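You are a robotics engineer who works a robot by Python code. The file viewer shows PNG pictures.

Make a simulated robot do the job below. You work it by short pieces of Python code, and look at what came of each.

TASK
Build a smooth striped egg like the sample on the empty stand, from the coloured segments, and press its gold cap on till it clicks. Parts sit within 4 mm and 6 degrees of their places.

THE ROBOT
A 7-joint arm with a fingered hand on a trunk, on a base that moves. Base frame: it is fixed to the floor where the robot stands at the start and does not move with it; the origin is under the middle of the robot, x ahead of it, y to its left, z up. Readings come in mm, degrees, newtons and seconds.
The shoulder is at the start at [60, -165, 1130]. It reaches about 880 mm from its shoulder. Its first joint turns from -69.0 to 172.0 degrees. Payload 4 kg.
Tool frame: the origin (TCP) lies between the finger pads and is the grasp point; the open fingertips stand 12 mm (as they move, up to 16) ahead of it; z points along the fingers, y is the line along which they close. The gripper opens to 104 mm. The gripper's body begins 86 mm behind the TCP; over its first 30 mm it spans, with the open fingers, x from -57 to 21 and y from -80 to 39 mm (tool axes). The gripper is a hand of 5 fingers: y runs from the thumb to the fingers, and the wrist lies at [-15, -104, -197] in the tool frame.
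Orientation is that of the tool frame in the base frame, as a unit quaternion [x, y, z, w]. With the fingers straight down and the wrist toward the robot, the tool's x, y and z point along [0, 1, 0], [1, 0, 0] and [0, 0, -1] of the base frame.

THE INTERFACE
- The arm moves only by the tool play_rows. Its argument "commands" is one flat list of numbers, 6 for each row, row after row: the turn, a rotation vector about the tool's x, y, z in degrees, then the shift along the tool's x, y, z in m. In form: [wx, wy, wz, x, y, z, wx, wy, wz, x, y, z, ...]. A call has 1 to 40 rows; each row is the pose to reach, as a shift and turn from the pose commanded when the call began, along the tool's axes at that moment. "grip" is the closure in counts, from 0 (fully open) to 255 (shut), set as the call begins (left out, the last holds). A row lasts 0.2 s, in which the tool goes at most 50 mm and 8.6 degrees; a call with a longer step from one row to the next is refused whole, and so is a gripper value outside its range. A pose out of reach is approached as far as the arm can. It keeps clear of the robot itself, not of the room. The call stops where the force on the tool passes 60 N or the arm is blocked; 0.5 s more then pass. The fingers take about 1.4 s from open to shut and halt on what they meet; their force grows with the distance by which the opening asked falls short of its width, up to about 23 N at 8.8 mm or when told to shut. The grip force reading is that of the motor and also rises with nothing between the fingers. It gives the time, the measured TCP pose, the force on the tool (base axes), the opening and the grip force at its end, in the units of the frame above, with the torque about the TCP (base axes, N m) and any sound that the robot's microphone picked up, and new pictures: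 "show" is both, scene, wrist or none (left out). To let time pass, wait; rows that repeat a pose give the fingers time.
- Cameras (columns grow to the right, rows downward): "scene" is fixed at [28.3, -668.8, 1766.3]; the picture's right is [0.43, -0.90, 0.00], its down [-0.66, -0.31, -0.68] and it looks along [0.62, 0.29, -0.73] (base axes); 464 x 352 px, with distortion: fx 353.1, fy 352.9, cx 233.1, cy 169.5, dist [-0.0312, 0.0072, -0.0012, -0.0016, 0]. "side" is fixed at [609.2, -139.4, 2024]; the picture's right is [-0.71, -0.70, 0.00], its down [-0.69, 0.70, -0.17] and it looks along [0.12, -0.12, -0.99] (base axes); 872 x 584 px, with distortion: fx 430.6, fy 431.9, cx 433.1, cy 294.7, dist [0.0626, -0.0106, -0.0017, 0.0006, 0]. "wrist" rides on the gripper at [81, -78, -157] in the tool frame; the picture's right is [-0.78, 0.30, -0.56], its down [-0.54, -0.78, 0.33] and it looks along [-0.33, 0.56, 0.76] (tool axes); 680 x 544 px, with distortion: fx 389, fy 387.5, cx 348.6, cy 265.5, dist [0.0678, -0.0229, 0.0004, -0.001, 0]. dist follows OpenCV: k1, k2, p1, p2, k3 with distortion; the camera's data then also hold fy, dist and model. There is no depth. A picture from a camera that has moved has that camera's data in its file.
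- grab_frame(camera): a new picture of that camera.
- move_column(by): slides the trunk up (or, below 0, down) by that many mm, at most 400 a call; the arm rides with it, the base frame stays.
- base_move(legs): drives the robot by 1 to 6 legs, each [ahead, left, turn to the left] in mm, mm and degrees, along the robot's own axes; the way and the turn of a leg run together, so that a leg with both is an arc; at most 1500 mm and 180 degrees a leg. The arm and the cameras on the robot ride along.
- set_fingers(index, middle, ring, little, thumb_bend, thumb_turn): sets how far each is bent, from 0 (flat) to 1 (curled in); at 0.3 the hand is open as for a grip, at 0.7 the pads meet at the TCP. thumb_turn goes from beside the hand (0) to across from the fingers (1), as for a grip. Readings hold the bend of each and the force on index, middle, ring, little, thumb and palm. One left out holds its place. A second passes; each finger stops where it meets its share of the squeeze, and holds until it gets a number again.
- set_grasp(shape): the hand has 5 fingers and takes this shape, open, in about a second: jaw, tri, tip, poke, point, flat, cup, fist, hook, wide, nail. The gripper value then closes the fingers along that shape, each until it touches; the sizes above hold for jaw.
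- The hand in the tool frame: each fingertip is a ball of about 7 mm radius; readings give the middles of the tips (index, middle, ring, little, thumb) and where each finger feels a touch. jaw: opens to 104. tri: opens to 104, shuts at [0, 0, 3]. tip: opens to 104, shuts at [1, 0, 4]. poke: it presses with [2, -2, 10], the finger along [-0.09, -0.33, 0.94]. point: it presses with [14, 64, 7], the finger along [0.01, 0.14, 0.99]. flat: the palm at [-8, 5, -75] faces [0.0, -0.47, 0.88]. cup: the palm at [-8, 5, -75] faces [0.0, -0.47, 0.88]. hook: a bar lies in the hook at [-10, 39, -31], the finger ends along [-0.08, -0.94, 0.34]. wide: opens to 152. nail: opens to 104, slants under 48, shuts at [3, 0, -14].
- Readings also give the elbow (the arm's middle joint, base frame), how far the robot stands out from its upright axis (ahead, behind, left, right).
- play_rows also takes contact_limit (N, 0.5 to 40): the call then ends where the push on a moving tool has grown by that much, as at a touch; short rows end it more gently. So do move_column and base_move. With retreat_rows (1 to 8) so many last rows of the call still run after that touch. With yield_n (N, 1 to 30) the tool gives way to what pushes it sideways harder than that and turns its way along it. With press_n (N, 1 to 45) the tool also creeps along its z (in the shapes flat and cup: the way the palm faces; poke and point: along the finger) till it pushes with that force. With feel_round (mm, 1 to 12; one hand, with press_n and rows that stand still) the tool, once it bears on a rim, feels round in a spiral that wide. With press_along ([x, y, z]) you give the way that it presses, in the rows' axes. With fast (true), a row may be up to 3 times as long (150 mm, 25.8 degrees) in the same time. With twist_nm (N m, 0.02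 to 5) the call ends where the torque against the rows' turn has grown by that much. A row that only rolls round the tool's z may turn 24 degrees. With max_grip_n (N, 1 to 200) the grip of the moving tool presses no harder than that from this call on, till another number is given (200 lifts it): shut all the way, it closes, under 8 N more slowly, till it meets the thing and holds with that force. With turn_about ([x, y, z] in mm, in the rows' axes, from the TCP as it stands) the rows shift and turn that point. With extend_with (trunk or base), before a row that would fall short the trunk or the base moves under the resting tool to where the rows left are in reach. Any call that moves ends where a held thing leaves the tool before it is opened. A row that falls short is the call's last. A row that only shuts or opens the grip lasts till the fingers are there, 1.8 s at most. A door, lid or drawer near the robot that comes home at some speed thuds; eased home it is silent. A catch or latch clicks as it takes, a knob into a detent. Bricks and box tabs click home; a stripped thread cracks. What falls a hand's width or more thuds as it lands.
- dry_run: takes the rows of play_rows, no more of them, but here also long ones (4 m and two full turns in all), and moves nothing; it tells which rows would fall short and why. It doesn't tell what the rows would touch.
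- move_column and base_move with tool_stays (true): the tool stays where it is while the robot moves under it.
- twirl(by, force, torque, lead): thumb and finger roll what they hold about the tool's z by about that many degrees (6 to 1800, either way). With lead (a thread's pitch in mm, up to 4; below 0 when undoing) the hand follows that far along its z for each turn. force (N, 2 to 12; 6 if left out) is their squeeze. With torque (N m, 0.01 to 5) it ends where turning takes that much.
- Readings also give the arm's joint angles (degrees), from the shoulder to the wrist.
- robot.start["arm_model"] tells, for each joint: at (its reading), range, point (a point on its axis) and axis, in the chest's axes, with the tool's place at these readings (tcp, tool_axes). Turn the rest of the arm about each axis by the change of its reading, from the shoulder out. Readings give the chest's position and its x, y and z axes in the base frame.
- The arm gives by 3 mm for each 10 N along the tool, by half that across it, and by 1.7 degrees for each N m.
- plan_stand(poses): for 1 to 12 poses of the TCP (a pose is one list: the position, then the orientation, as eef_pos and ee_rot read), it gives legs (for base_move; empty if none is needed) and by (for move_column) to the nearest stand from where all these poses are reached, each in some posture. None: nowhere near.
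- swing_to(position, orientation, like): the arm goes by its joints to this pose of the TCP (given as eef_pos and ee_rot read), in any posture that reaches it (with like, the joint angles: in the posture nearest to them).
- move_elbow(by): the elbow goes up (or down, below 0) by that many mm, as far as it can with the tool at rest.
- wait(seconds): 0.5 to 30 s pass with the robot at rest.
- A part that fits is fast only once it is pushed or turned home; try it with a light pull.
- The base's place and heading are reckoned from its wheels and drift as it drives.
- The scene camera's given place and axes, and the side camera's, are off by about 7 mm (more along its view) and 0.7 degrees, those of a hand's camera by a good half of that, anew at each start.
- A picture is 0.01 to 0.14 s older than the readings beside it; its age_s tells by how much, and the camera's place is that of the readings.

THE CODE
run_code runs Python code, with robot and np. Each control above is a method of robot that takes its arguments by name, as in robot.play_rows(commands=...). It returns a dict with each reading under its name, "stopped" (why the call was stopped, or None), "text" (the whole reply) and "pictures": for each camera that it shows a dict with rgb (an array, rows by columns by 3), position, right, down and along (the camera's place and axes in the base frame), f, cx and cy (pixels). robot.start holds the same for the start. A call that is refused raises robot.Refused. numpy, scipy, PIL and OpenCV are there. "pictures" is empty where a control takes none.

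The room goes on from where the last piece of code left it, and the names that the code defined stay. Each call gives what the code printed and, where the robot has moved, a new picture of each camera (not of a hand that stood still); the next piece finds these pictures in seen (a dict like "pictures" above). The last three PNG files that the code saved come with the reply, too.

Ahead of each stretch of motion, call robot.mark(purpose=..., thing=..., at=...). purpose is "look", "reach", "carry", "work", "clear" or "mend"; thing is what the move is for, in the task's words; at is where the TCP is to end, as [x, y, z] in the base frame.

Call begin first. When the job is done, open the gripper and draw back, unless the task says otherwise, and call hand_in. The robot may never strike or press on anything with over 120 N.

Request:
begin()

```text
The code runs in /workdir/runs/start0.
time: 0.0
eef_pos: [309.0, -412.6, 1045.2]
ee_rot: [0.707, 0.707, 0.001, 0.0]
force: [-0.2, -0.7, 0.1]
torque: [-0.01, -0.02, 0.0]
width: 103.7
finger_force: 0.1
shape: jaw
bend: [0.3, 0.3, 0.3, 0.3, 0.3, 0.97]
finger forces: [0.0, 0.0, 0.1, 0.1, 0.0, 0.0]
fingertips: [[5.2, 58.3, 3.2], [-10.7, 58.3, 4.1], [-27.0, 58.9, 0.3], [-42.6, 57.3, -19.1], [-0.3, -59.3, 2.2]]
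joint angles: [-18.8, 60.9, 69.2, 129.9, 83.6, -107.6, 12.6]
elbow: [18.7, -470.8, 988.1]
trunk travel left (down, up): [-625.0, 285.0]
robot x, y, heading: [1.6, 0.4, -0.1]
stands out: [384.0, 240.0, 240.0, 541.0]
chest position: [0.8, -4.0, 1128.8]
chest axes: [[1.0, 0.0, -0.0005], [0.0, 1.0, 0.0039], [0.0005, -0.0039, 1.0]]
at 0 s; pictures: scene, wrist, side
```

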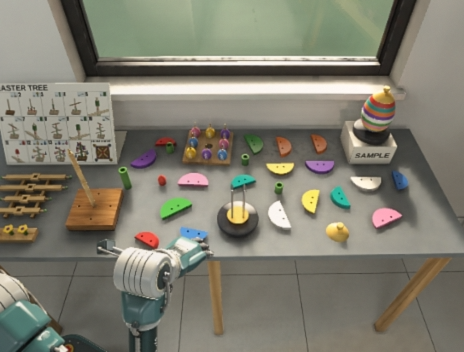

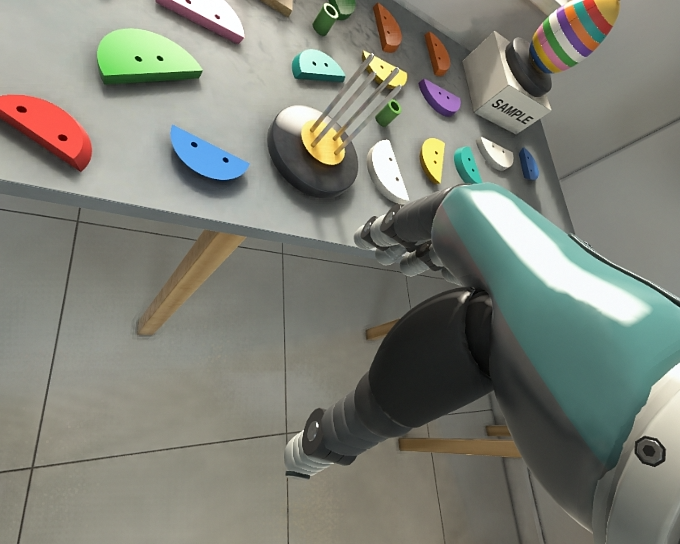

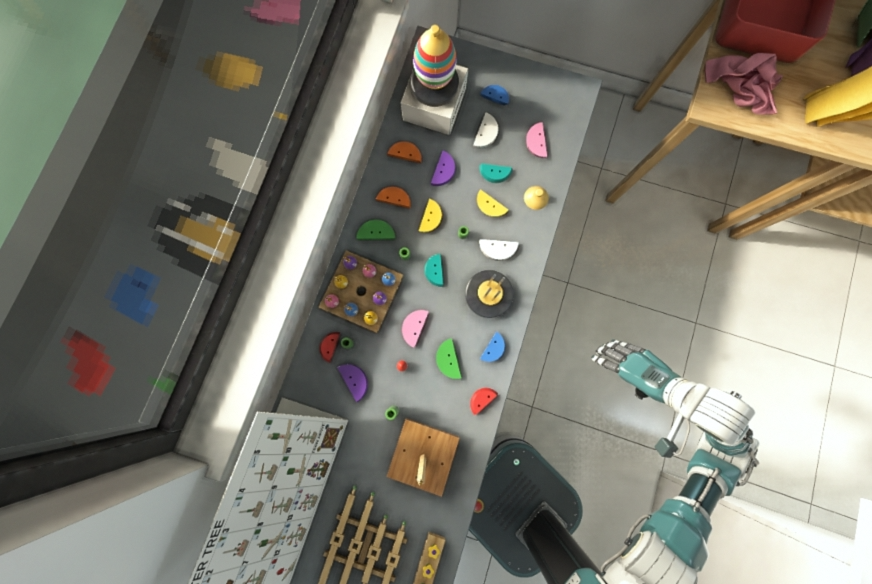

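```python
from PIL import Image
import cv2, os
P=robot.start['pictures']
for k,v in P.items():
    print(k,{a:(b if a!='rgb' else b.shape) for a,b in v.items()})
print({k:v for k,v in robot.start.items() if k not in('pictures','text')})
def crop(img,box,s,name):
    im=Image.fromarray(img).crop(box); im=im.resize((im.width*s,im.height*s),Image.LANCZOS); im.save(name)
crop(P['scene']['rgb'],(330,70,430,180),9,'a.png')
crop(P['wrist']['rgb'],(440,0,640,140),6,'b.png')
crop(P['side']['rgb'],(300,10,620,440),3,'c.png')
```

```text
scene {'position': array([  28.3, -668.8, 1766.3]), 'right': array([ 0.4295, -0.9031,  0.    ]), 'down': array([-0.6596, -0.3137, -0.683 ]), 'along': array([ 0.6168,  0.2933, -0.7304]), 'f': 353.1, 'cx': 233.1, 'cy': 169.5, 'fy': 352.9, 'dist': array([-0.0312,  0.0072, -0.0012, -0.0016,  0.    ]), 'model': 'radial', 'age_s': 0.087, 'rgb': (352, 464, 3)}
wrist {'position': array([ 230.8, -332.6, 1203.8]), 'right': array([ 0.2967, -0.776 ,  0.5566]), 'down': array([-0.7773, -0.5349, -0.3313]), 'along': array([ 0.5548, -0.3344, -0.7619]), 'f': 389.0, 'cx': 348.6, 'cy': 265.5, 'fy': 387.5, 'dist': array([ 0.0678, -0.0229,  0.0004, -0.001 ,  0.    ]), 'model': 'radial', 'age_s': 0.079, 'rgb': (544, 680, 3)}
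side {'position': array([ 609.2, -139.4, 2024. ]), 'right': array([-0.7105, -0.7037,  0.    ]), 'down': array([-0.6936,  0.7004, -0.1682]), 'along': array([ 0.1184, -0.1195, -0.9857]), 'f': 430.6, 'cx': 433.1, 'cy': 294.7, 'fy': 431.9, 'dist': array([ 0.0626, -0.0106, -0.0017,  0.0006,  0.    ]), 'model': 'radial', 'age_s': 0.072, 'rgb': (584, 872, 3)}
{'stopped': None, 'time': 0.0, 'eef_pos': [309.0, -412.6, 1045.2], 'ee_rot': [0.707, 0.707, 0.001, 0.0], 'force': [-0.2, -0.7, 0.1], 'torque': [-0.01, -0.02, 0.0], 'width': 103.7, 'finger_force': 0.1, 'shape': 'jaw', 'bend': [0.3, 0.3, 0.3, 0.3, 0.3, 0.97], 'finger forces': [0.0, 0.0, 0.1, 0.1, 0.0, 0.0], 'fingertips': [[5.2, 58.3, 3.2], [-10.7, 58.3, 4.1], [-27.0, 58.9, 0.3], [-42.6, 57.3, -19.1], [-0.3, -59.3, 2.2]], 'joint angles': [-18.8, 60.9, 69.2, 129.9, 83.6, -107.6, 12.6], 'elbow': [18.7, -470.8, 988.1], 'trunk travel left (down, up)': [-625.0, 285.0], 'robot x, y, heading': [1.6, 0.4, -0.1], 'stands out': [384.0, 240.0, 240.0, 541.0], 'chest position': [0.8, -4.0, 1128.8], 'chest axes': [[1.0, 0.0, -0.0005], [0.0, 1.0, 0.0039], [0.0005, -0.0039, 1.0]], 'arm_model': {'at': [-18.85, 60.86, 69.22, 129.86, 83.59, -107.59, 12.61], 'range': [[-66.0, 170.0], [-23.0, 147.0], [-147.0, 147.0], [2.0, 144.0], [-164.0, 164.0], [-115.0, 115.0], [-172.0, 172.0]], 'point': [[59.4, -90.6, 0.3], [59.4, -160.6, 0.6], [43.4, -249.9, -46.1], [18.0, -467.2, -141.8], [80.7, -464.6, -58.4], [202.7, -418.2, 115.7], [235.8, -418.5, 71.8]], 'axis': [[0.0, -1.0, 0.0039], [-0.9465, 0.0013, 0.3226], [-0.1571, -0.8753, -0.4575], [-0.785, -0.1704, 0.5956], [0.5607, 0.2135, 0.8001], [0.1742, -0.975, 0.138], [0.6022, -0.0054, -0.7983]], 'slides': [False, False, False, False, False, False, False], 'tcp': [307.2, -404.5, -81.6], 'tool_axes': [[0.0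, 1.0, -0.0068], [1.0, 0.0, 0.0005], [0.0005, -0.0068, -1.0]]}}
at 0 s; pictures: a.png, b.png, c.png
```

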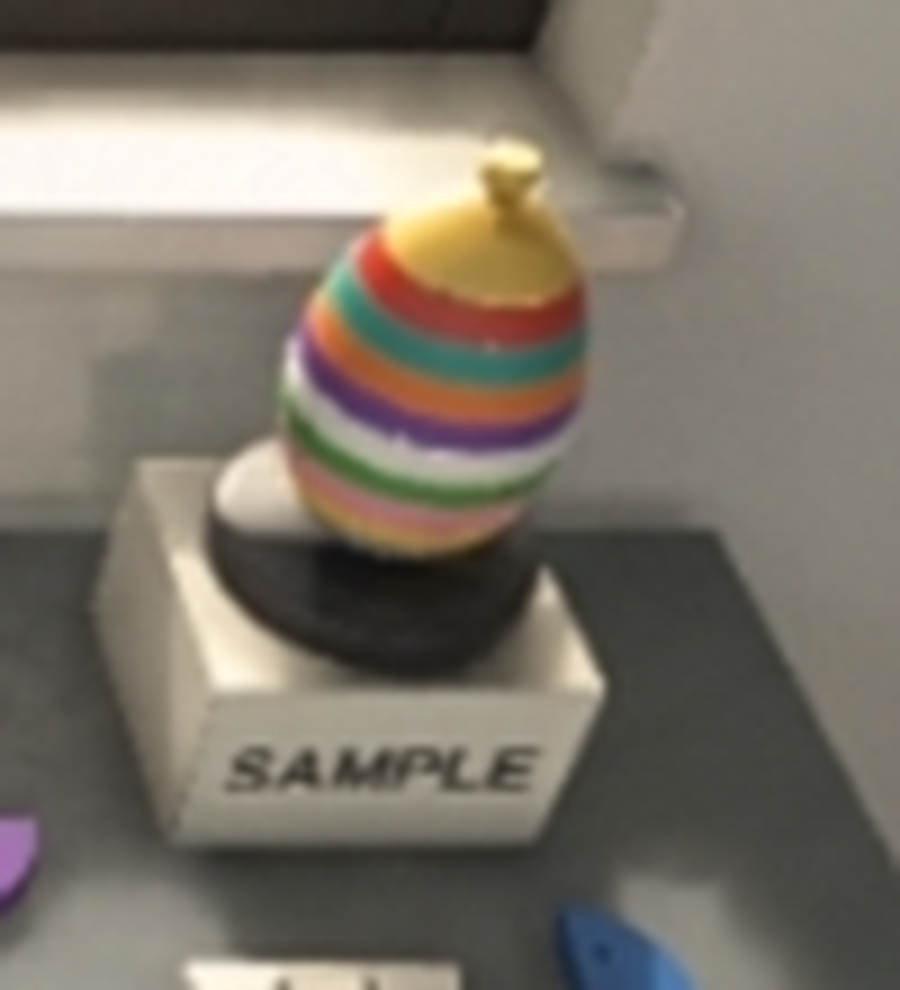

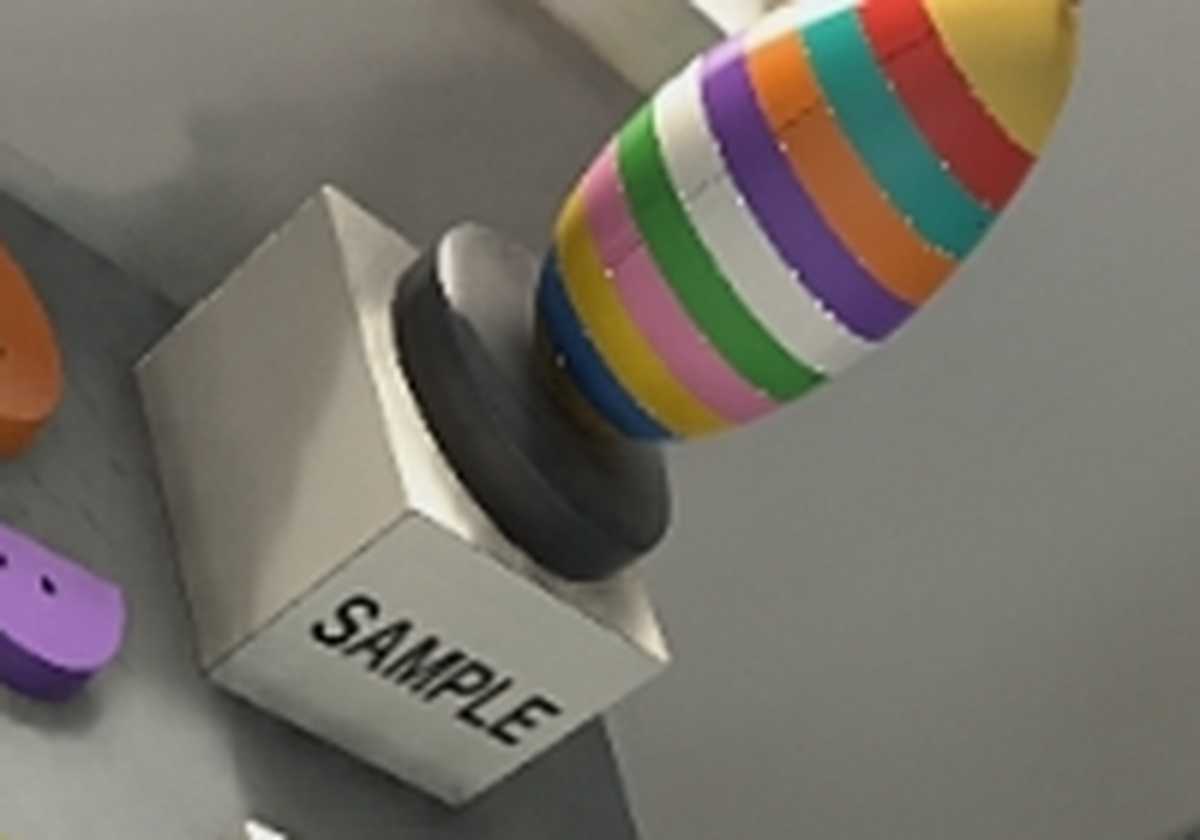

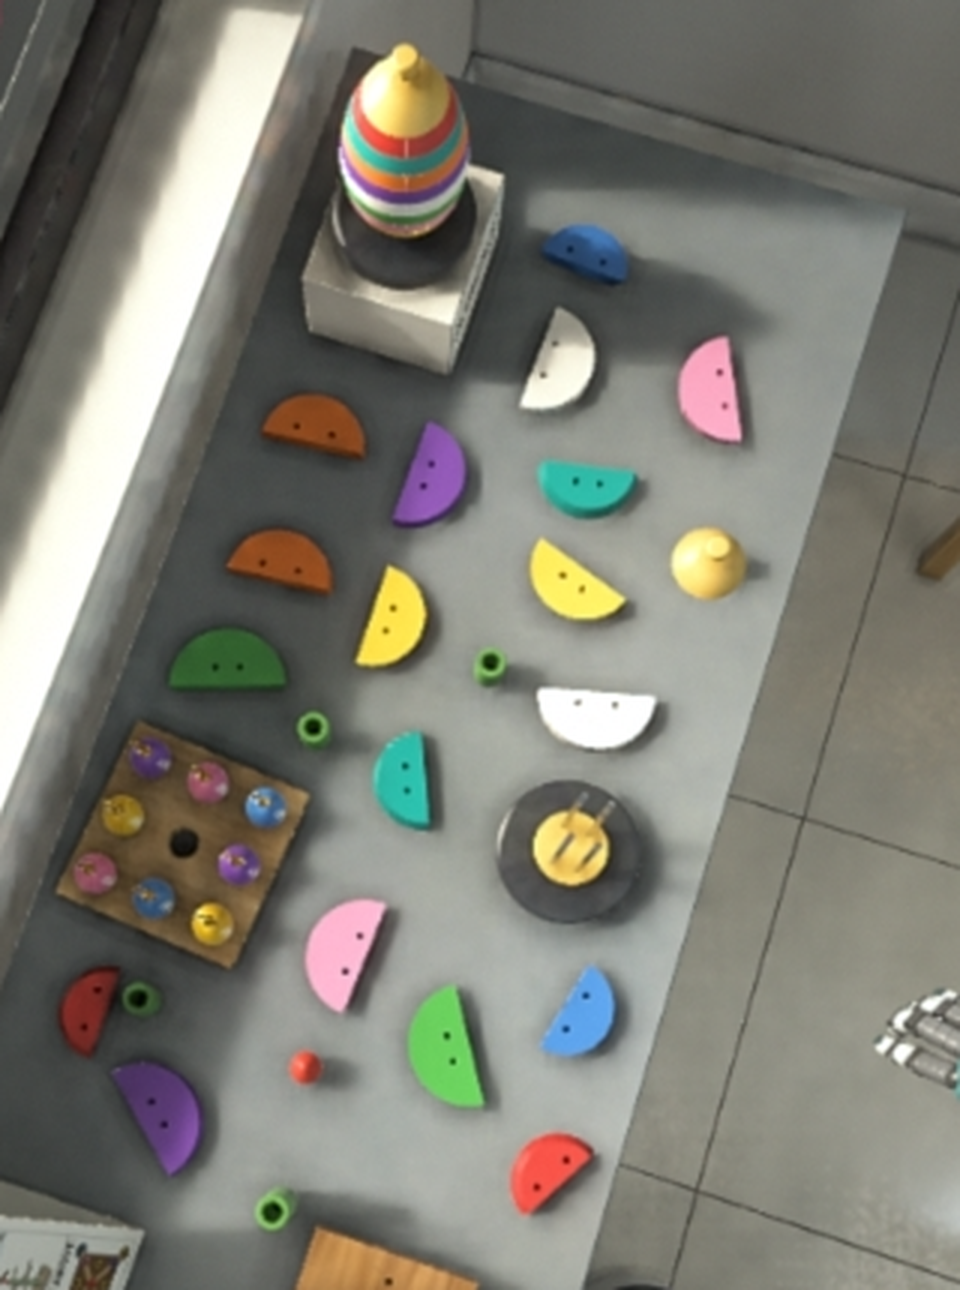

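```python
def K(c): return np.array([[c['f'],0,c['cx']],[0,c.get('fy',c['f']),c['cy']],[0,0,1.]])
def Rc(c): return np.array([c['right'],c['down'],c['along']],float)
def ray(c,uv):
    uv=np.array(uv,float).reshape(-1,1,2)
    n=cv2.undistortPointsIter(uv,K(c),np.array(c['dist'],float),None,None,(3,50,1e-9)).reshape(-1,2)
    d=np.c_[n,np.ones(len(n))]@Rc(c)
    return d/np.linalg.norm(d,axis=1,keepdims=True)
def proj(c,X):
    X=np.array(X,float).reshape(-1,3)
    q=(X-c['position'])@Rc(c).T
    x=q[:,0]/q[:,2];y=q[:,1]/q[:,2];k1,k2,p1,p2,k3=c['dist'];r2=x*x+y*y
    s=1+k1*r2+k2*r2*r2+k3*r2**3
    xd=x*s+2*p1*x*y+p2*(r2+2*x*x); yd=y*s+p1*(r2+2*y*y)+2*p2*x*y
    return np.c_[c['f']*xd+c['cx'],c.get('fy',c['f'])*yd+c['cy']]
def onz(c,uv,z):
    d=ray(c,uv); t=(z-c['position'][2])/d[:,2]
    return c['position']+d*t[:,None]
def tri(obs):
    A=np.zeros((3,3));b=np.zeros(3)
    for c,uv in obs:
        d=ray(c,uv)[0];M=np.eye(3)-np.outer(d,d);A+=M;b+=M@c['position']
    X=np.linalg.solve(A,b)
    return X,[np.round(proj(c,X)[0]-uv,1) for c,uv in obs]
def gcrop(img,box,s,name,step=10):
    im=np.array(Image.fromarray(img).crop(box).resize(((box[2]-box[0])*s,(box[3]-box[1])*s),Image.BICUBIC))
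    for u in range((box[0]//step+1)*step,box[2],step):
        x=int((u-box[0]+.5)*s); cv2.line(im,(x,0),(x,8),(255,255,0),1); cv2.putText(im,str(u),(x-12,20),0,.4,(255,255,0),1)
    for v in range((box[1]//step+1)*step,box[3],step):
        y=int((v-box[1]+.5)*s); cv2.line(im,(0,y),(8,y),(255,255,0),1); cv2.putText(im,str(v),(10,y+4),0,.4,(255,255,0),1)
    Image.fromarray(im).save(name)
gcrop(P['wrist']['rgb'],(260,35,430,205),7,'a.png')
gcrop(P['scene']['rgb'],(120,115,420,260),5,'b.png')
gcrop(P['side']['rgb'],(455,230,535,325),11,'c.png')
```

```text
at 0 s; pictures: a.png, b.png, c.png
```

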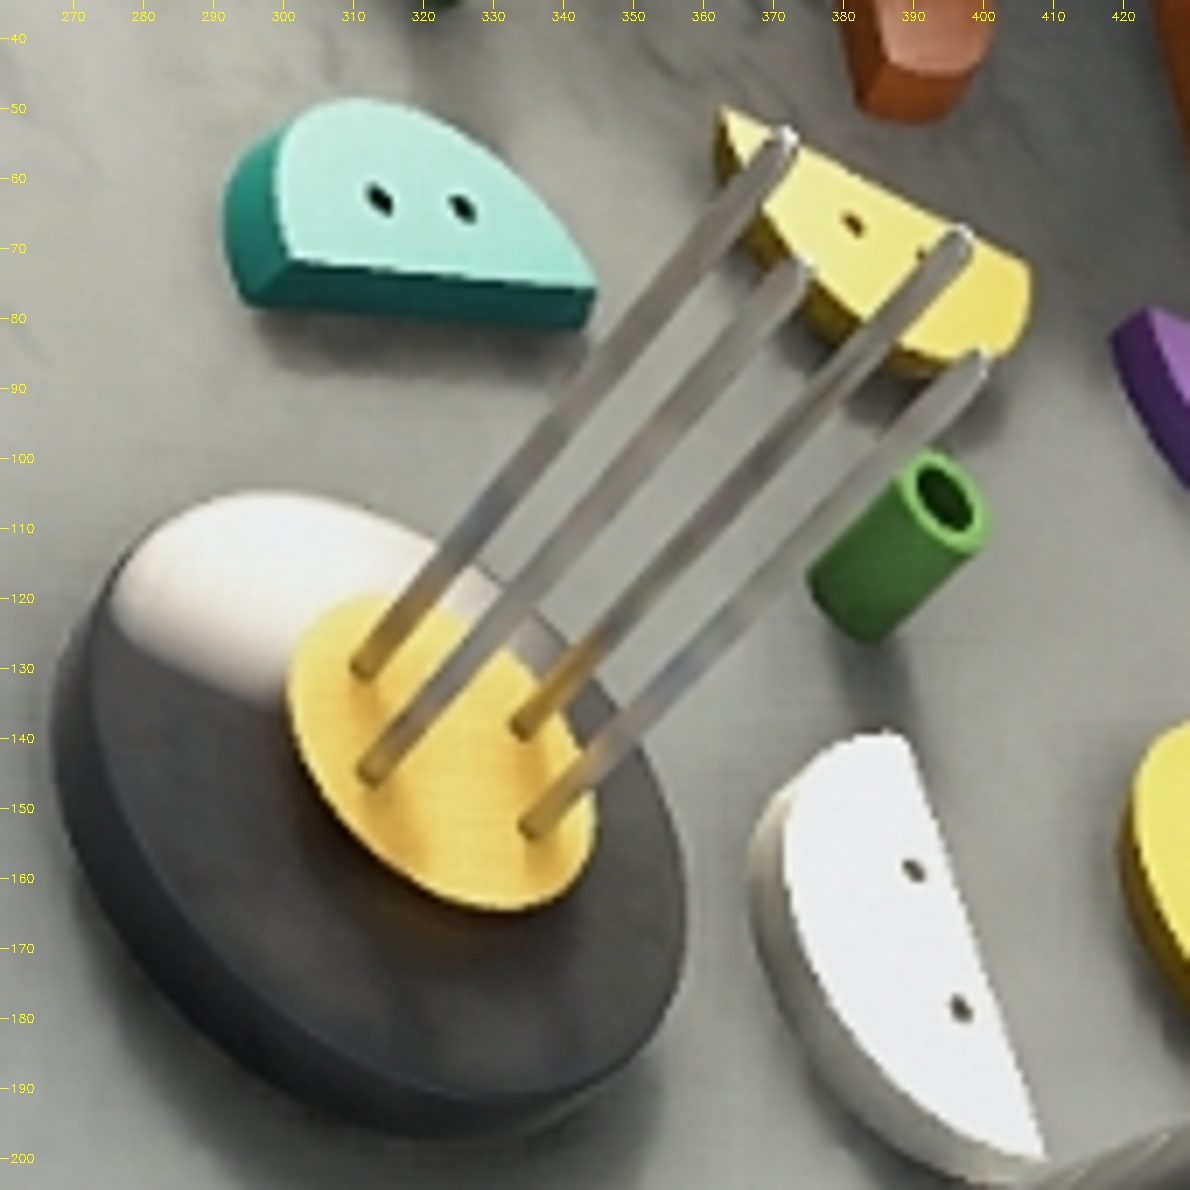

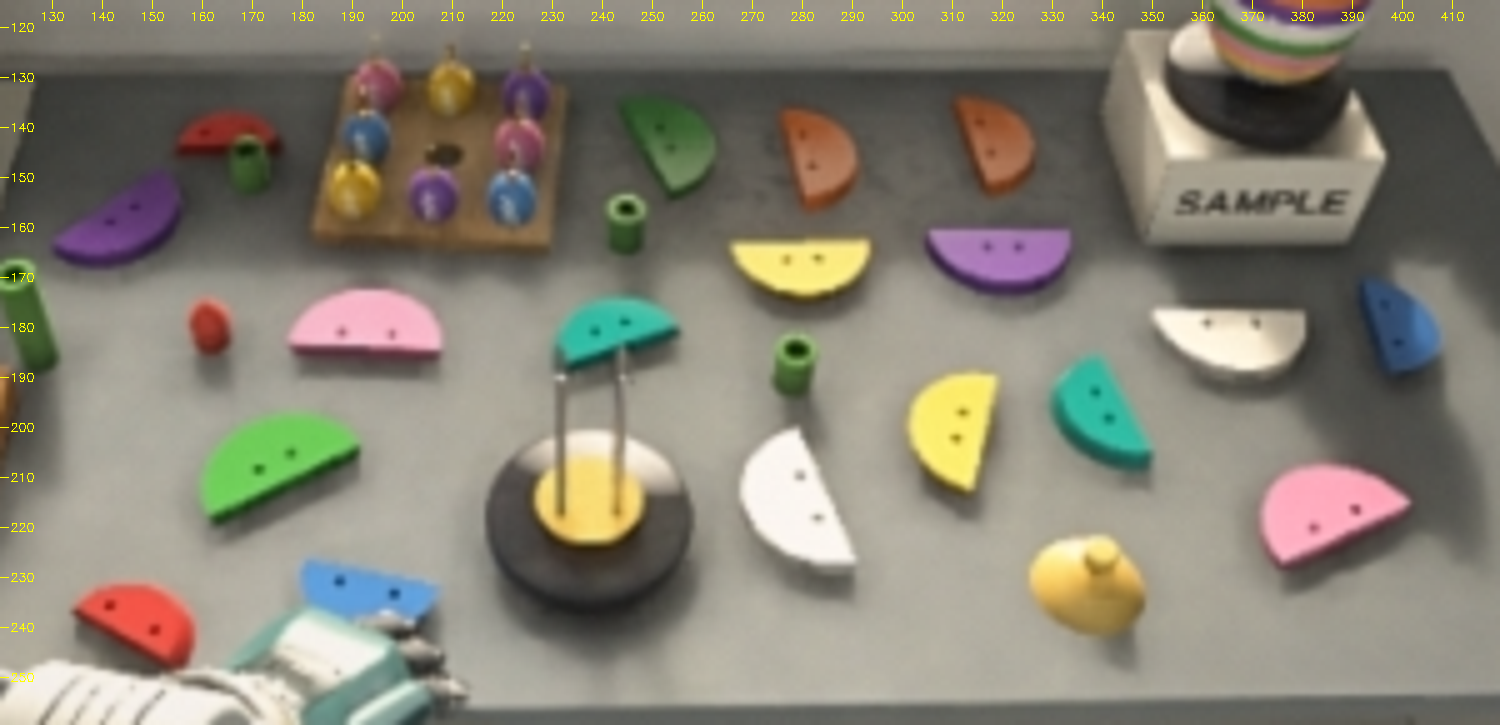

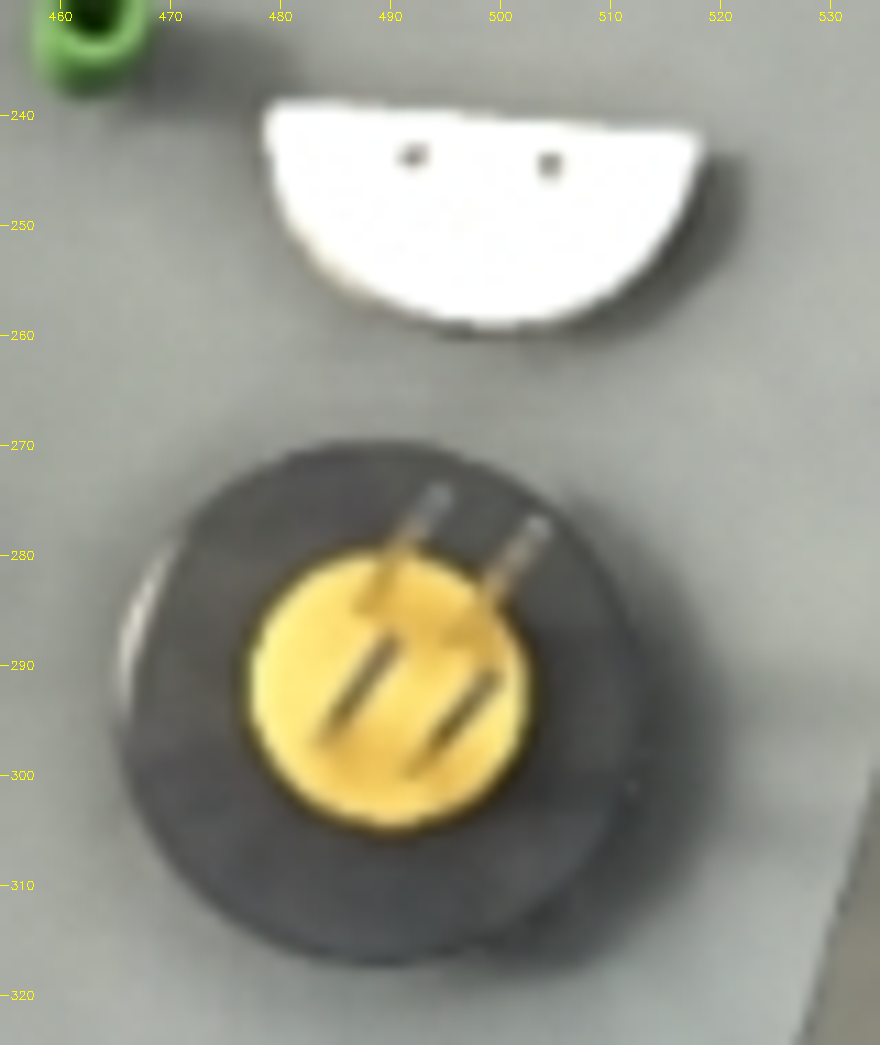

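```python
sideH=dict(blueA=[(570,249),(603,262)],whiteA=[(555,344),(543,375)],pinkA=[(719,372),(725,406)],orangeA=[(297,426),(332,435)],purpleA=[(431,464),(423,486)],tealA=[(576,481),(600,484)],orangeB=[(263,563),(298,570)],yellowA=[(393,608),(386,630)],yellowB=[(563,575),(582,589)],greenA=[(215,667),(240,667)],whiteB=[(578,702),(615,705)],tealB=[(405,766),(407,790)],pinkB=[(360,936),(345,971)],blueB=[(586,996),(566,1029)],greenB=[(447,1036),(452,1061)],redA=[(98,990),(84,1027)],purpleB=[(151,1102),(164,1125)],redB=[(566,1160),(537,1187)])
sceneH=dict(blueA=[(1384,304),(1398,343)],whiteA=[(1256,322),(1207,322)],pinkA=[(1356,510),(1314,527)],orangeA=[(980,122),(991,153)],purpleA=[(1018,246),(987,246)],tealA=[(1095,392),(1108,418)],orangeB=[(803,135),(813,166)],yellowA=[(818,258),(787,259)],yellowB=[(963,412),(956,438)],greenA=[(660,127),(672,148)],whiteB=[(800,475),(818,517)],tealB=[(625,321),(595,331)],pinkB=[(392,334),(342,332)],blueB=[(394,593),(340,581)],greenB=[(291,453),(259,469)],redA=[None,(205,132)],purpleB=[(135,206),(110,222)],redB=[(154,629),(109,605)])
def spot(img,uv,r=2):
    g=img.astype(float).sum(2)
    u,v=uv
    for it in range(3):
        ui,vi=int(round(u)),int(round(v))
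        w=g[vi-r-1:vi+r+2,ui-r-1:ui+r+2]
        yy,xx=np.mgrid[vi-r-1:vi+r+2,ui-r-1:ui+r+2]
        d=np.hypot(xx-u,yy-v)
        bg=np.median(w[(d>r-.2)&(d<r+1.3)])
        a=np.clip(bg-w,0,None)*(d<=r+.2)
        a=np.clip(a-.2*a.max(),0,None)
        u,v=(a*xx).sum()/a.sum(),(a*yy).sum()/a.sum()
    return np.array([u,v])
OB={}
for n in sideH:
    for i in range(2):
        o={}
        x,y=sideH[n][i]; o['side']=spot(P['side']['rgb'],(300+x/3-.5,10+y/3-.5))
        if sceneH[n][i]:
            x,y=sceneH[n][i]; o['scene']=spot(P['scene']['rgb'],(120+x/5-.5,115+y/5-.5))
            X,e=tri([(P[k],o[k]) for k in o])
            print(n,i,X.round(1),e,proj(P['wrist'],X).round(1))
        OB[n,i]=o
gcrop(P['wrist']['rgb'],(0,0,280,200),5,'a.png')
gcrop(P['wrist']['rgb'],(350,0,560,210),6,'b.png')
f=robot.grab_frame(camera='side'); print(f.keys()); print(np.abs(f['pictures']['side']['rgb'].astype(int)-P['side']['rgb']).mean())
```

```text
blueA 0 [1067.1 -844.1  814. ] [array([-0.4,  1.7]), array([ 1.3, -0.5])] [[530.  161.1]]
blueA 1 [1034.5 -858.2  812.1] [array([-0.4,  1.6]), array([ 1.3, -0.5])] [[532.4 174.1]]
whiteA 0 [1006.3 -757.6  824.7] [array([-0.2,  1. ]), array([ 0.8, -0.3])] [[508.4 151.5]]
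whiteA 1 [ 994.1 -728.6  814.5] [array([-0.3,  1.5]), array([ 1.2, -0.5])] [[495.1 149.2]]
pinkA 0 [ 869.  -853.   813.3] [array([-0.5,  1.7]), array([ 1.5, -0.6])] [[527.8 223.5]]
pinkA 1 [ 841.  -830.1  814.4] [array([-0.5,  1.7]), array([ 1.5, -0.6])] [[520.5 226.8]]
orangeA 0 [1129.4 -516.5  817. ] [array([-0.2,  1.4]), array([ 0.9, -0.4])] [[438.5  47.2]]
orangeA 1 [1098.5 -534.9  815.9] [array([-0.2,  1.4]), array([ 1. , -0.4])] [[441.6  61. ]]
purpleA 0 [1007.2 -583.2  814.8] [array([-0.2,  1.4]), array([ 1. , -0.4])] [[449.9 100.5]]
purpleA 1 [ 996.9 -561.6  814.7] [array([-0.2,  1.3]), array([ 1. , -0.4])] [[441.7  96.1]]
tealA 0 [ 892.4 -670.3  815.2] [array([-0.3,  1.5]), array([ 1.2, -0.5])] [[471.1 162.2]]
tealA 1 [ 873.8 -685.   814.4] [array([-0.3,  1.6]), array([ 1.3, -0.5])] [[474.5 173.1]]
orangeB 0 [1051.6 -393.1  818.2] [array([-0.2,  1.3]), array([ 0.9, -0.4])] [[387.7  19.4]]
orangeB 1 [1022.3 -412.4  815.8] [array([-0.2,  1.4]), array([ 1. , -0.4])] [[390.6  35. ]]
yellowA 0 [ 929.1 -450.9  816.3] [array([-0.2,  1.3]), array([ 1. , -0.4])] [[394.   74.3]]
yellowA 1 [ 918.2 -430.   815.6] [array([-0.2,  1.3]), array([ 1. , -0.4])] [[383.8  69.5]]
yellowB 0 [ 834.5 -591.5  815.3] [array([-0.3,  1.4]), array([ 1.1, -0.4])] [[438.  155.5]]
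yellowB 1 [ 811.2 -594.3  814.9] [array([-0.3,  1.5]), array([ 1.2, -0.5])] [[436.7 164.7]]
greenA 0 [1008.  -287.5  821.7] [array([-0.1,  1.1]), array([ 0.7, -0.3])] [[338.8 -16.9]]
greenA 1 [ 990.5 -303.8  825. ] [array([-0.1,  1. ]), array([ 0.7, -0.3])] [[344.   -7.2]]
whiteB 0 [ 735.3 -508.9  815.7] [array([-0.2,  1.4]), array([ 1.2, -0.4])] [[392.  161.6]]
whiteB 1 [ 708.  -531.7  815.9] [array([-0.2,  1.6]), array([ 1.3, -0.5])] [[398.5 181.2]]
tealB 0 [ 809.6 -347.1  816.4] [array([-0.2,  1.4]), array([ 1.1, -0.4])] [[327.7  66.7]]
tealB 1 [ 791.5 -331.6  817. ] [array([-0.1,  1.3]), array([ 1. , -0.3])] [[316.   65.1]]
pinkB 0 [ 725.3 -201.9  817.8] [array([-0.1,  1.2]), array([ 0.9, -0.3])] [[219.2  17.8]]
pinkB 1 [ 711.5 -169.   818.1] [array([-0.1,  1.2]), array([ 0.9, -0.2])] [[190.4   1.9]]
blueB 0 [ 536.7 -310.2  817.1] [array([-0.1,  1.4]), array([ 1.2, -0.3])] [[226.4 161.2]]
blueB 1 [ 529.  -274.9  819.2] [array([-0. ,  1.3]), array([ 1.1, -0.3])] [[195.2 144.3]]
greenB 0 [ 602.8 -193.2  818.3] [array([-0.1,  1.3]), array([ 1. , -0.3])] [[161.1  58.2]]
greenB 1 [ 582.5 -180.6  817.5] [array([-0.1,  1.3]), array([ 1. , -0.2])] [[139.5  59.1]]
redA 1 [846.4  36.2 818.9] [array([-0.1,  1.2]), array([ 0.8, -0.2])] [[  94.1 -170.6]]
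purpleB 0 [753.7  38.7 818.3] [array([-0.1,  1.1]), array([ 0.8, -0.2])] [[  39.1 -156.9]]
purpleB 1 [730.3  44.4 820.5] [array([-0.1,  1.2]), array([ 0.9, -0.2])] [[  18.4 -159.1]]
redB 0 [ 448.2 -189.9  819.5] [array([0. , 1.4]), array([ 1.2, -0.3])] [[ 62.3 136.3]]
redB 1 [ 450.9 -154.1  819.4] [array([0. , 1.3]), array([ 1.1, -0.3])] [[ 21.  107.6]]
dict_keys(['stopped', 'text', 'taken', 'pictures'])
0.8032923055171547
at 0 s; pictures: a.png, b.png
```

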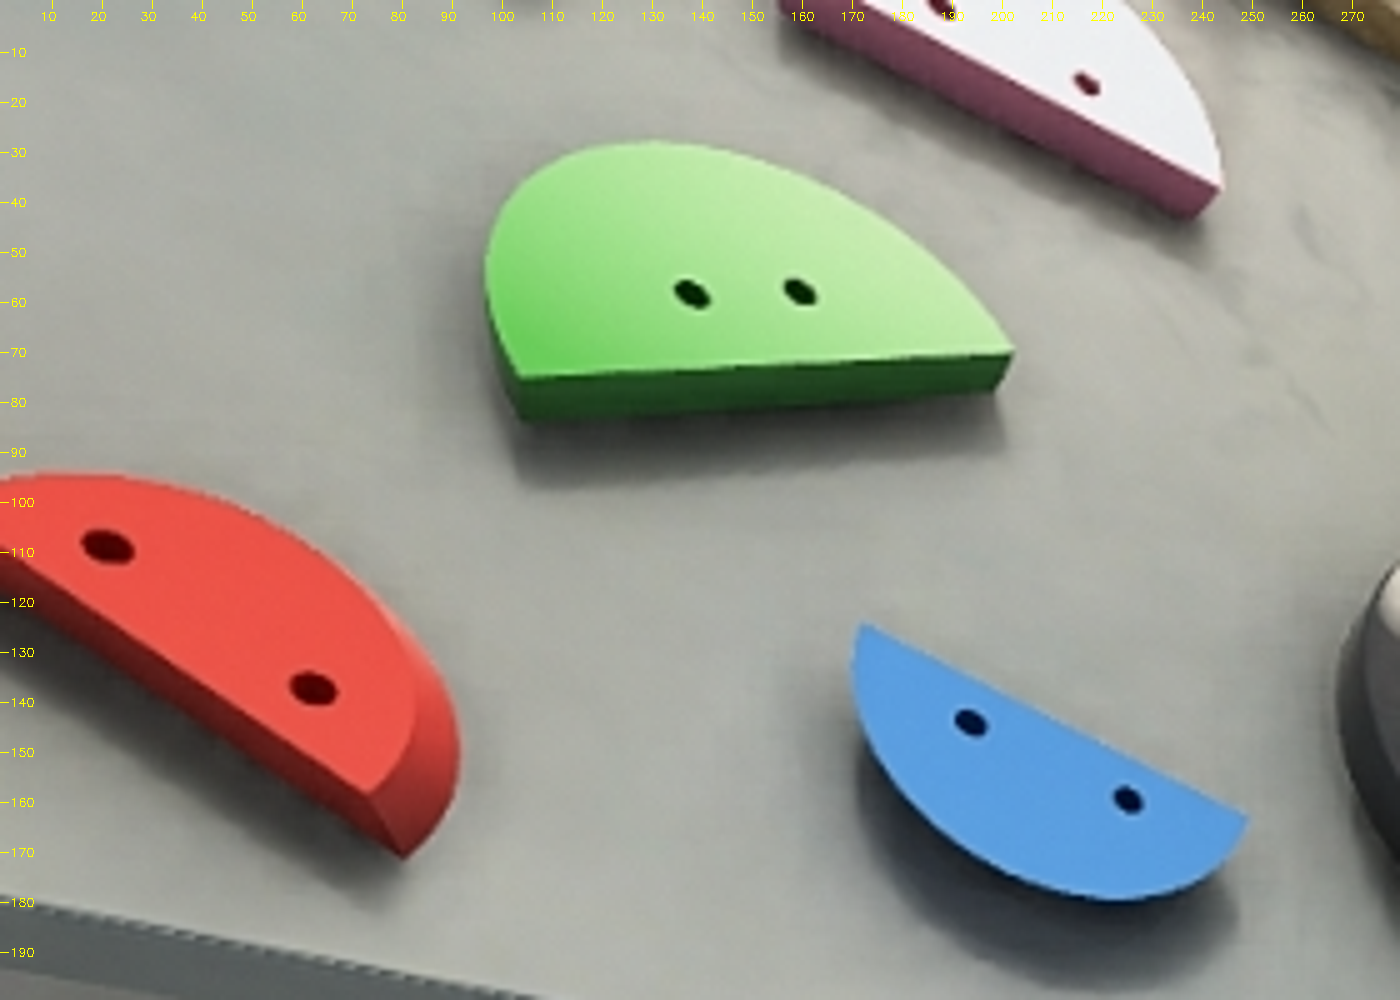

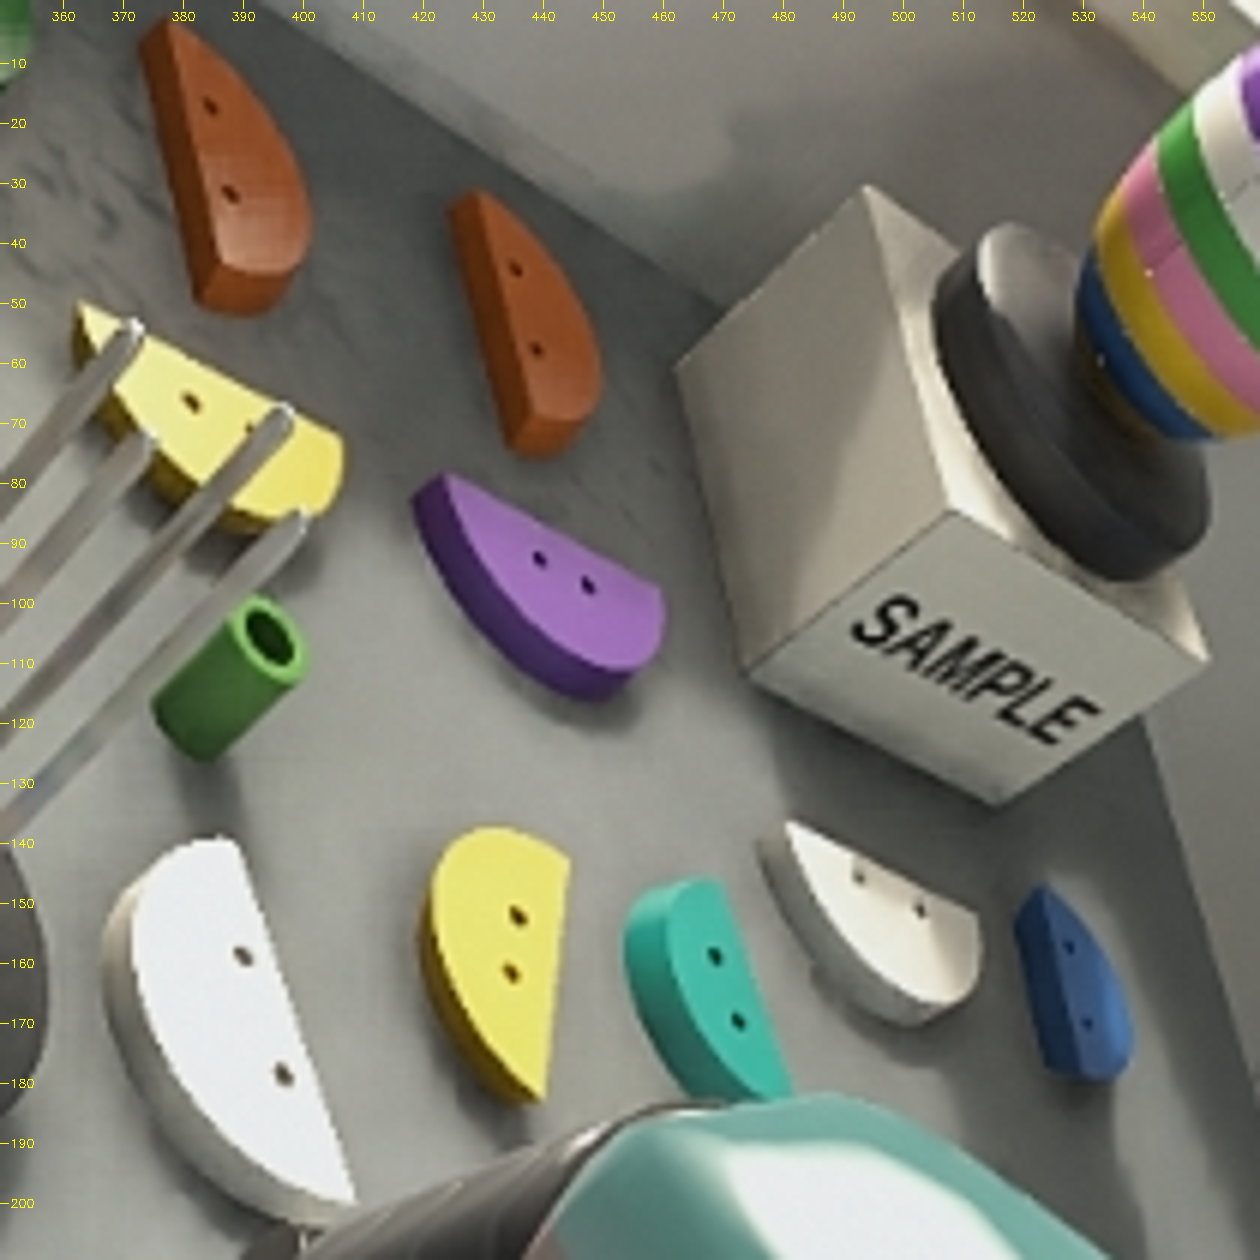

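```python
from scipy.optimize import least_squares
from scipy.spatial.transform import Rotation as Rot
wr={('blueA',0):(527.8,157.2),('blueA',1):(530.5,170),('whiteA',0):(503,151),('whiteA',1):(492.7,145.5),('orangeA',0):(435.6,44.3),('orangeA',1):(438.8,57.6),('purpleA',0):(447.5,97),('purpleA',1):(439.4,92.6),('tealA',0):(468.8,158.8),('tealA',1):(472.5,169.7),('orangeB',0):(384.6,17.2),('orangeB',1):(388,31.8),('yellowA',1):(381.4,66.6),('yellowB',0):(435.8,152.1),('yellowB',1):(434.8,161.6),('whiteB',0):(390.1,158.9),('whiteB',1):(396.8,178.6),('tealB',0):(325.6,64.3),('tealB',1):(313.8,63),('pinkB',0):(216.8,16.2),('blueB',0):(225.1,159.5),('blueB',1):(193.6,144),('greenB',0):(159.5,58),('greenB',1):(138,58.3),('redB',0):(62.2,137.4),('redB',1):(21,108.9)}
for k,uv in wr.items():
    r=2 if uv[0]>300 else (5 if uv[0]>100 else 7)
    if 300<uv[0]<400: r=3
    OB[k]['wrist']=spot(P['wrist']['rgb'],uv,r)
bad={('whiteA',0),('greenA',0),('greenA',1)}
names=list(sideH)
wide=lambda n:n[:-1] in('blue','pink','white','orange','red')
def adj(c,p):
    c=dict(c);R=Rot.from_rotvec(np.radians(p[3:6])).as_matrix()
    c['position']=c['position']+p[:3]
    for k in('right','down','along'): c[k]=R@c[k]
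    return c
cams=['side','scene','wrist']
x0=[0]*18+[816,36,24]
for n in names:
    a=onz(P['side'],OB[n,0]['side'],816)[0];b=onz(P['side'],OB[n,1]['side'],816)[0]
    x0+=[*(a+b)[:2]/2,np.arctan2(*(b-a)[1::-1])]
def res(x):
    C={k:adj(P[k],x[6*i:6*i+6]) for i,k in enumerate(cams)}
    r=[]
    for i,k in enumerate(cams):
        s=(5,.45) if k!='wrist' else (2.5,.25)
        r+=list(x[6*i:6*i+3]/s[0])+list(x[6*i+3:6*i+6]/s[1])
    for j,n in enumerate(names):
        cx,cy,a=x[21+3*j:24+3*j];s=x[19] if wide(n) else x[20]
        for i in range(2):
            X=[cx+(i-.5)*s*np.cos(a),cy+(i-.5)*s*np.sin(a),x[18]]
            for k,uv in OB[n,i].items():
                w=.15 if (n,i) not in bad else .6
                r+=list((proj(C[k],X)[0]-uv)/w)
    return np.array(r)
S=least_squares(res,np.array(x0,float),loss='soft_l1')
x=S.x;print(x[:18].reshape(3,6).round(2),x[18:21],np.sqrt(np.mean(S.fun**2)))
C={k:adj(P[k],x[6*i:6*i+6]) for i,k in enumerate(cams)}
ZT=x[18]
HM={n:x[21+3*j:24+3*j].copy() for j,n in enumerate(names)}
for n in names: print(n,HM[n][:2].round(1),np.degrees(HM[n][2]).round(1))
# rods
tipsW=[(372.3,53),(374.8,71.5),(397.6,67.2),(400.2,84.7)]
footW=[(311.2,130),(312.5,145.3),(334.2,138.5),(335.3,153)]
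tipsS=[(490.6,287.5),(499.5,290.8),(494.7,274),(503.7,277.2)]
footS=[(483.7,297),(492,300),(487.5,285),(495.5,287.5)]
for a,b in zip(tipsW,tipsS): print('tip',*tri([(C['wrist'],a),(C['side'],b)]))
for a,b in zip(footW,footS): print('foot',*tri([(C['wrist'],a),(C['side'],b)]))
print('edge',onz(C['side'],[(600,80),(543,268),(505,400)],ZT-16))
print('green corners',onz(C['wrist'],[(103.2,75),(202.4,69.4)],ZT),'blue',onz(C['wrist'],[(172,124.2),(249.2,162.8)],ZT))
```

```text
[[ 0.24  1.94 -2.64 -0.02  0.02  0.14]
 [ 4.52 -3.37  2.29 -0.34  0.04  0.26]
 [-0.96  0.25  0.06 -0.27  0.14 -0.41]] [812.21287492  36.05451446  23.9895791 ] 0.5622235785957371
blueA [1054.4 -852.4] -157.7
whiteA [1005.6 -746.4] 114.1
pinkA [ 859.  -843.6] 141.0
orangeA [1118.  -526.5] -149.6
purpleA [1005.4 -573.3] 115.7
tealA [ 886.8 -679.4] -142.1
orangeB [1040.7 -403.6] -148.3
yellowA [ 926.9 -441.6] 118.2
yellowB [ 826.3 -594.6] -172.3
greenA [1004.8 -296.2] -135.0
whiteB [ 724.8 -522.4] -139.6
tealB [ 803.7 -340.8] 139.7
pinkB [ 721.  -186.4] 113.1
blueB [ 535.2 -294.1] 102.6
greenB [ 594.9 -188.2] 147.7
redA [856.8  20.5] 117.2
purpleB [744.   41.8] 164.9
redB [ 451.2 -173.5] 85.8
tip [ 647.19657308 -376.72513587  971.4980471 ] [array([1. , 0.6]), array([-0.3,  0.3])]
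tip [ 625.9650877  -387.28432106  970.60980357] [array([0.3, 0.2]), array([-0.1,  0.1])]
tip [ 663.5918201  -408.91451587  970.87894933] [array([0.8, 0.5]), array([-0.3,  0.3])]
tip [ 642.18359818 -419.43884536  970.2855091 ] [array([0.4, 0.3]), array([-0.2,  0.1])]
foot [ 647.23741493 -376.37426041  835.00960311] [array([-0.1, -0. ]), array([ 0. , -0.1])]
foot [ 625.06063825 -386.99345078  835.44814264] [array([-0.5, -0.2]), array([ 0.2, -0.2])]
foot [ 663.20427316 -408.68788638  835.14867726] [array([-0.3, -0.1]), array([ 0.1, -0.1])]
foot [ 642.46793247 -419.40448887  834.36312247] [array([-0.2, -0.1]), array([ 0.1, -0.1])]
edge [[  863.34620472 -1119.82829395   796.21287492]
 [  585.61569943  -566.50877839   796.21287492]
 [  408.6000065   -217.47462121   796.21287492]]
green corners [[ 537.59185947 -173.70957989  812.21287492]
 [ 633.64034838 -232.4449893   812.21287492]] blue [[ 536.69272132 -247.92890185  812.21287492]
 [ 556.6149388  -335.33521953  812.21287492]]
at 0 s; pictures: none, as the robot has not moved
```

```python
def on_plane(c,uv,p0,nrm):
    d=ray(c,uv);t=((np.array(p0)-c['position'])@nrm)/(d@nrm);return c['position']+d*t[:,None]
# side of the arc, from the side picture
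img=P['side']['rgb'].astype(float)
PC={}
for n in names:
    cx,cy,a=HM[n];t=np.array([np.cos(a),np.sin(a),0]);m=np.array([-t[1],t[0],0]);c0=np.array([cx,cy,ZT])
    col=lambda X:cv2.getRectSubPix(P['side']['rgb'],(1,1),tuple(proj(C['side'],X)[0]))[0,0].astype(float)
    ref=col(c0);d=24 if not wide(n) else 20
    sg=1 if np.linalg.norm(col(c0+m*d)-ref)<np.linalg.norm(col(c0-m*d)-ref) else -1
    m=m*sg;off=12 if wide(n) else 18
    PC[n]=dict(c=c0-m*off,m=m,off=off,half=18 if wide(n) else 12)
    print(n,PC[n]['c'].round(1),'arc dir',np.degrees(np.arctan2(m[1],m[0])).round(1))
def loc(n,uv,cam='wrist'):
    p=PC[n];X=on_plane(C[cam],uv,p['c'],p['m']);t=np.cross(p['m'],[0,0,1]);return np.c_[(X-p['c'])@t,X[:,2]-ZT].round(1)
print('green',loc('greenB',[(103.2,75),(202.4,69.4),(104.5,84),(198.3,77.6)]))
print('red',loc('redB',[(74.2,158.3),(80.4,171.3)]))
print('pink',loc('pinkB',[(243.6,37),(237.5,43.5)]))
print('teal',loc('tealB',[(301,71.5),(344.8,75.6),(296,78.3),(342.8,81.7)]))
def topl(n,uv):
    p=PC[n];X=onz(C['wrist'],uv,ZT);t=np.cross(p['m'],[0,0,1]);return np.c_[(X-p['c'])@t,(X-p['c'])@p['m'],np.linalg.norm(X-p['c'],axis=1)].round(1)
print(topl('greenB',[(103.2,75),(202.4,69.4),(130,28),(96.7,53)]),topl('blueB',[(172,124.2),(249.2,162.8),(222,179.7),(180,160)]),topl('redB',[(74.2,158.3),(82.5,142)]))
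# rectified top view
def rect(c,z,ctr,ex,w,h,s):
    ex=np.array(ex,float);ey=np.array([ex[1],-ex[0],0])
    uu,vv=np.meshgrid((np.arange(int(w*s))-w*s/2)/s,(np.arange(int(h*s))-h*s/2)/s)
    X=np.array([ctr[0],ctr[1],z])+uu[...,None]*ex+vv[...,None]*ey
    q=proj(c,X.reshape(-1,3)).reshape(uu.shape+(2,)).astype(np.float32)
    return cv2.remap(c['rgb'],q[...,0],q[...,1],cv2.INTER_CUBIC)
tiles=[]
for n in names:
    p=PC[n];ex=np.cross(p['m'],[0,0,1]);im=rect(C['side'],ZT,p['c']+p['m']*20,ex,140,100,2).copy()
    for r in(40,50,60): cv2.ellipse(im,(140,140),(2*r,2*r),0,180,360,(0,0,0),1)
    cv2.line(im,(0,140),(280,140),(0,0,0),1);cv2.putText(im,n,(3,190),0,.5,(255,255,0),1);tiles.append(im)
order=[names.index(c+s) for c in['blue','yellow','pink','green','white','purple','orange','teal','red'] for s in 'AB']
tiles=[tiles[i] for i in order]+[tiles[0]*0]*2
Image.fromarray(np.vstack([np.hstack(tiles[i*4:i*4+4]) for i in range(5)])).save('a.png')
Image.fromarray(rect(C['side'],ZT,(860,-400),[0.447,-0.894,0],1300,800,1.1)).save('b.png')
```

```text
blueA [1059.  -863.5  812.2] arc dir 112.3
whiteA [1016.6 -741.5  812.2] arc dir -155.9
pinkA [ 851.4 -852.9  812.2] arc dir 51.0
orangeA [1112.  -516.1  812.2] arc dir -59.6
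purpleA [1021.6 -565.5  812.2] arc dir -154.3
tealA [ 897.9 -693.6  812.2] arc dir 127.9
orangeB [1034.4 -393.4  812.2] arc dir -58.3
yellowA [ 942.8 -433.1  812.2] arc dir -151.8
yellowB [ 828.7 -612.4  812.2] arc dir 97.7
greenA [ 992.1 -283.5  812.2] arc dir -45.0
whiteB [ 732.6 -531.5  812.2] arc dir 130.4
tealB [ 792.1 -354.5  812.2] arc dir 49.7
pinkB [ 710.  -191.1  812.2] arc dir 23.1
blueB [ 546.9 -291.5  812.2] arc dir -167.4
greenB [ 585.3 -203.4  812.2] arc dir 57.7
redA [846.2  15.  812.2] arc dir 27.2
purpleB [748.7  59.2 812.2] arc dir -105.1
redB [ 439.2 -172.6  812.2] arc dir -4.2
green [[-56.   -0.5]
 [ 55.1   1.8]
 [-53.7 -14.3]
 [ 53.7 -12.5]]
red [[ 38.    2.3]
 [ 44.4 -12.9]]
pink [[ 54.3   0.6]
 [ 50.7 -13.3]]
teal [[-45.9   0.9]
 [ 43.5   0. ]
 [-47.  -13.6]
 [ 49.4 -13.8]]
[[-56.2  -0.4  56.2]
 [ 56.4   1.4  56.4]
 [ -1.1  55.9  55.9]
 [-50.   25.   55.9]] [[ 44.8   0.5  44.8]
 [-44.9   0.1  44.9]
 [-21.8  40.2  45.7]
 [ 24.6  40.   46.9]] [[37.2  1.2 37.2]
 [30.6 20.2 36.7]]
at 0 s; pictures: a.png, b.png
```

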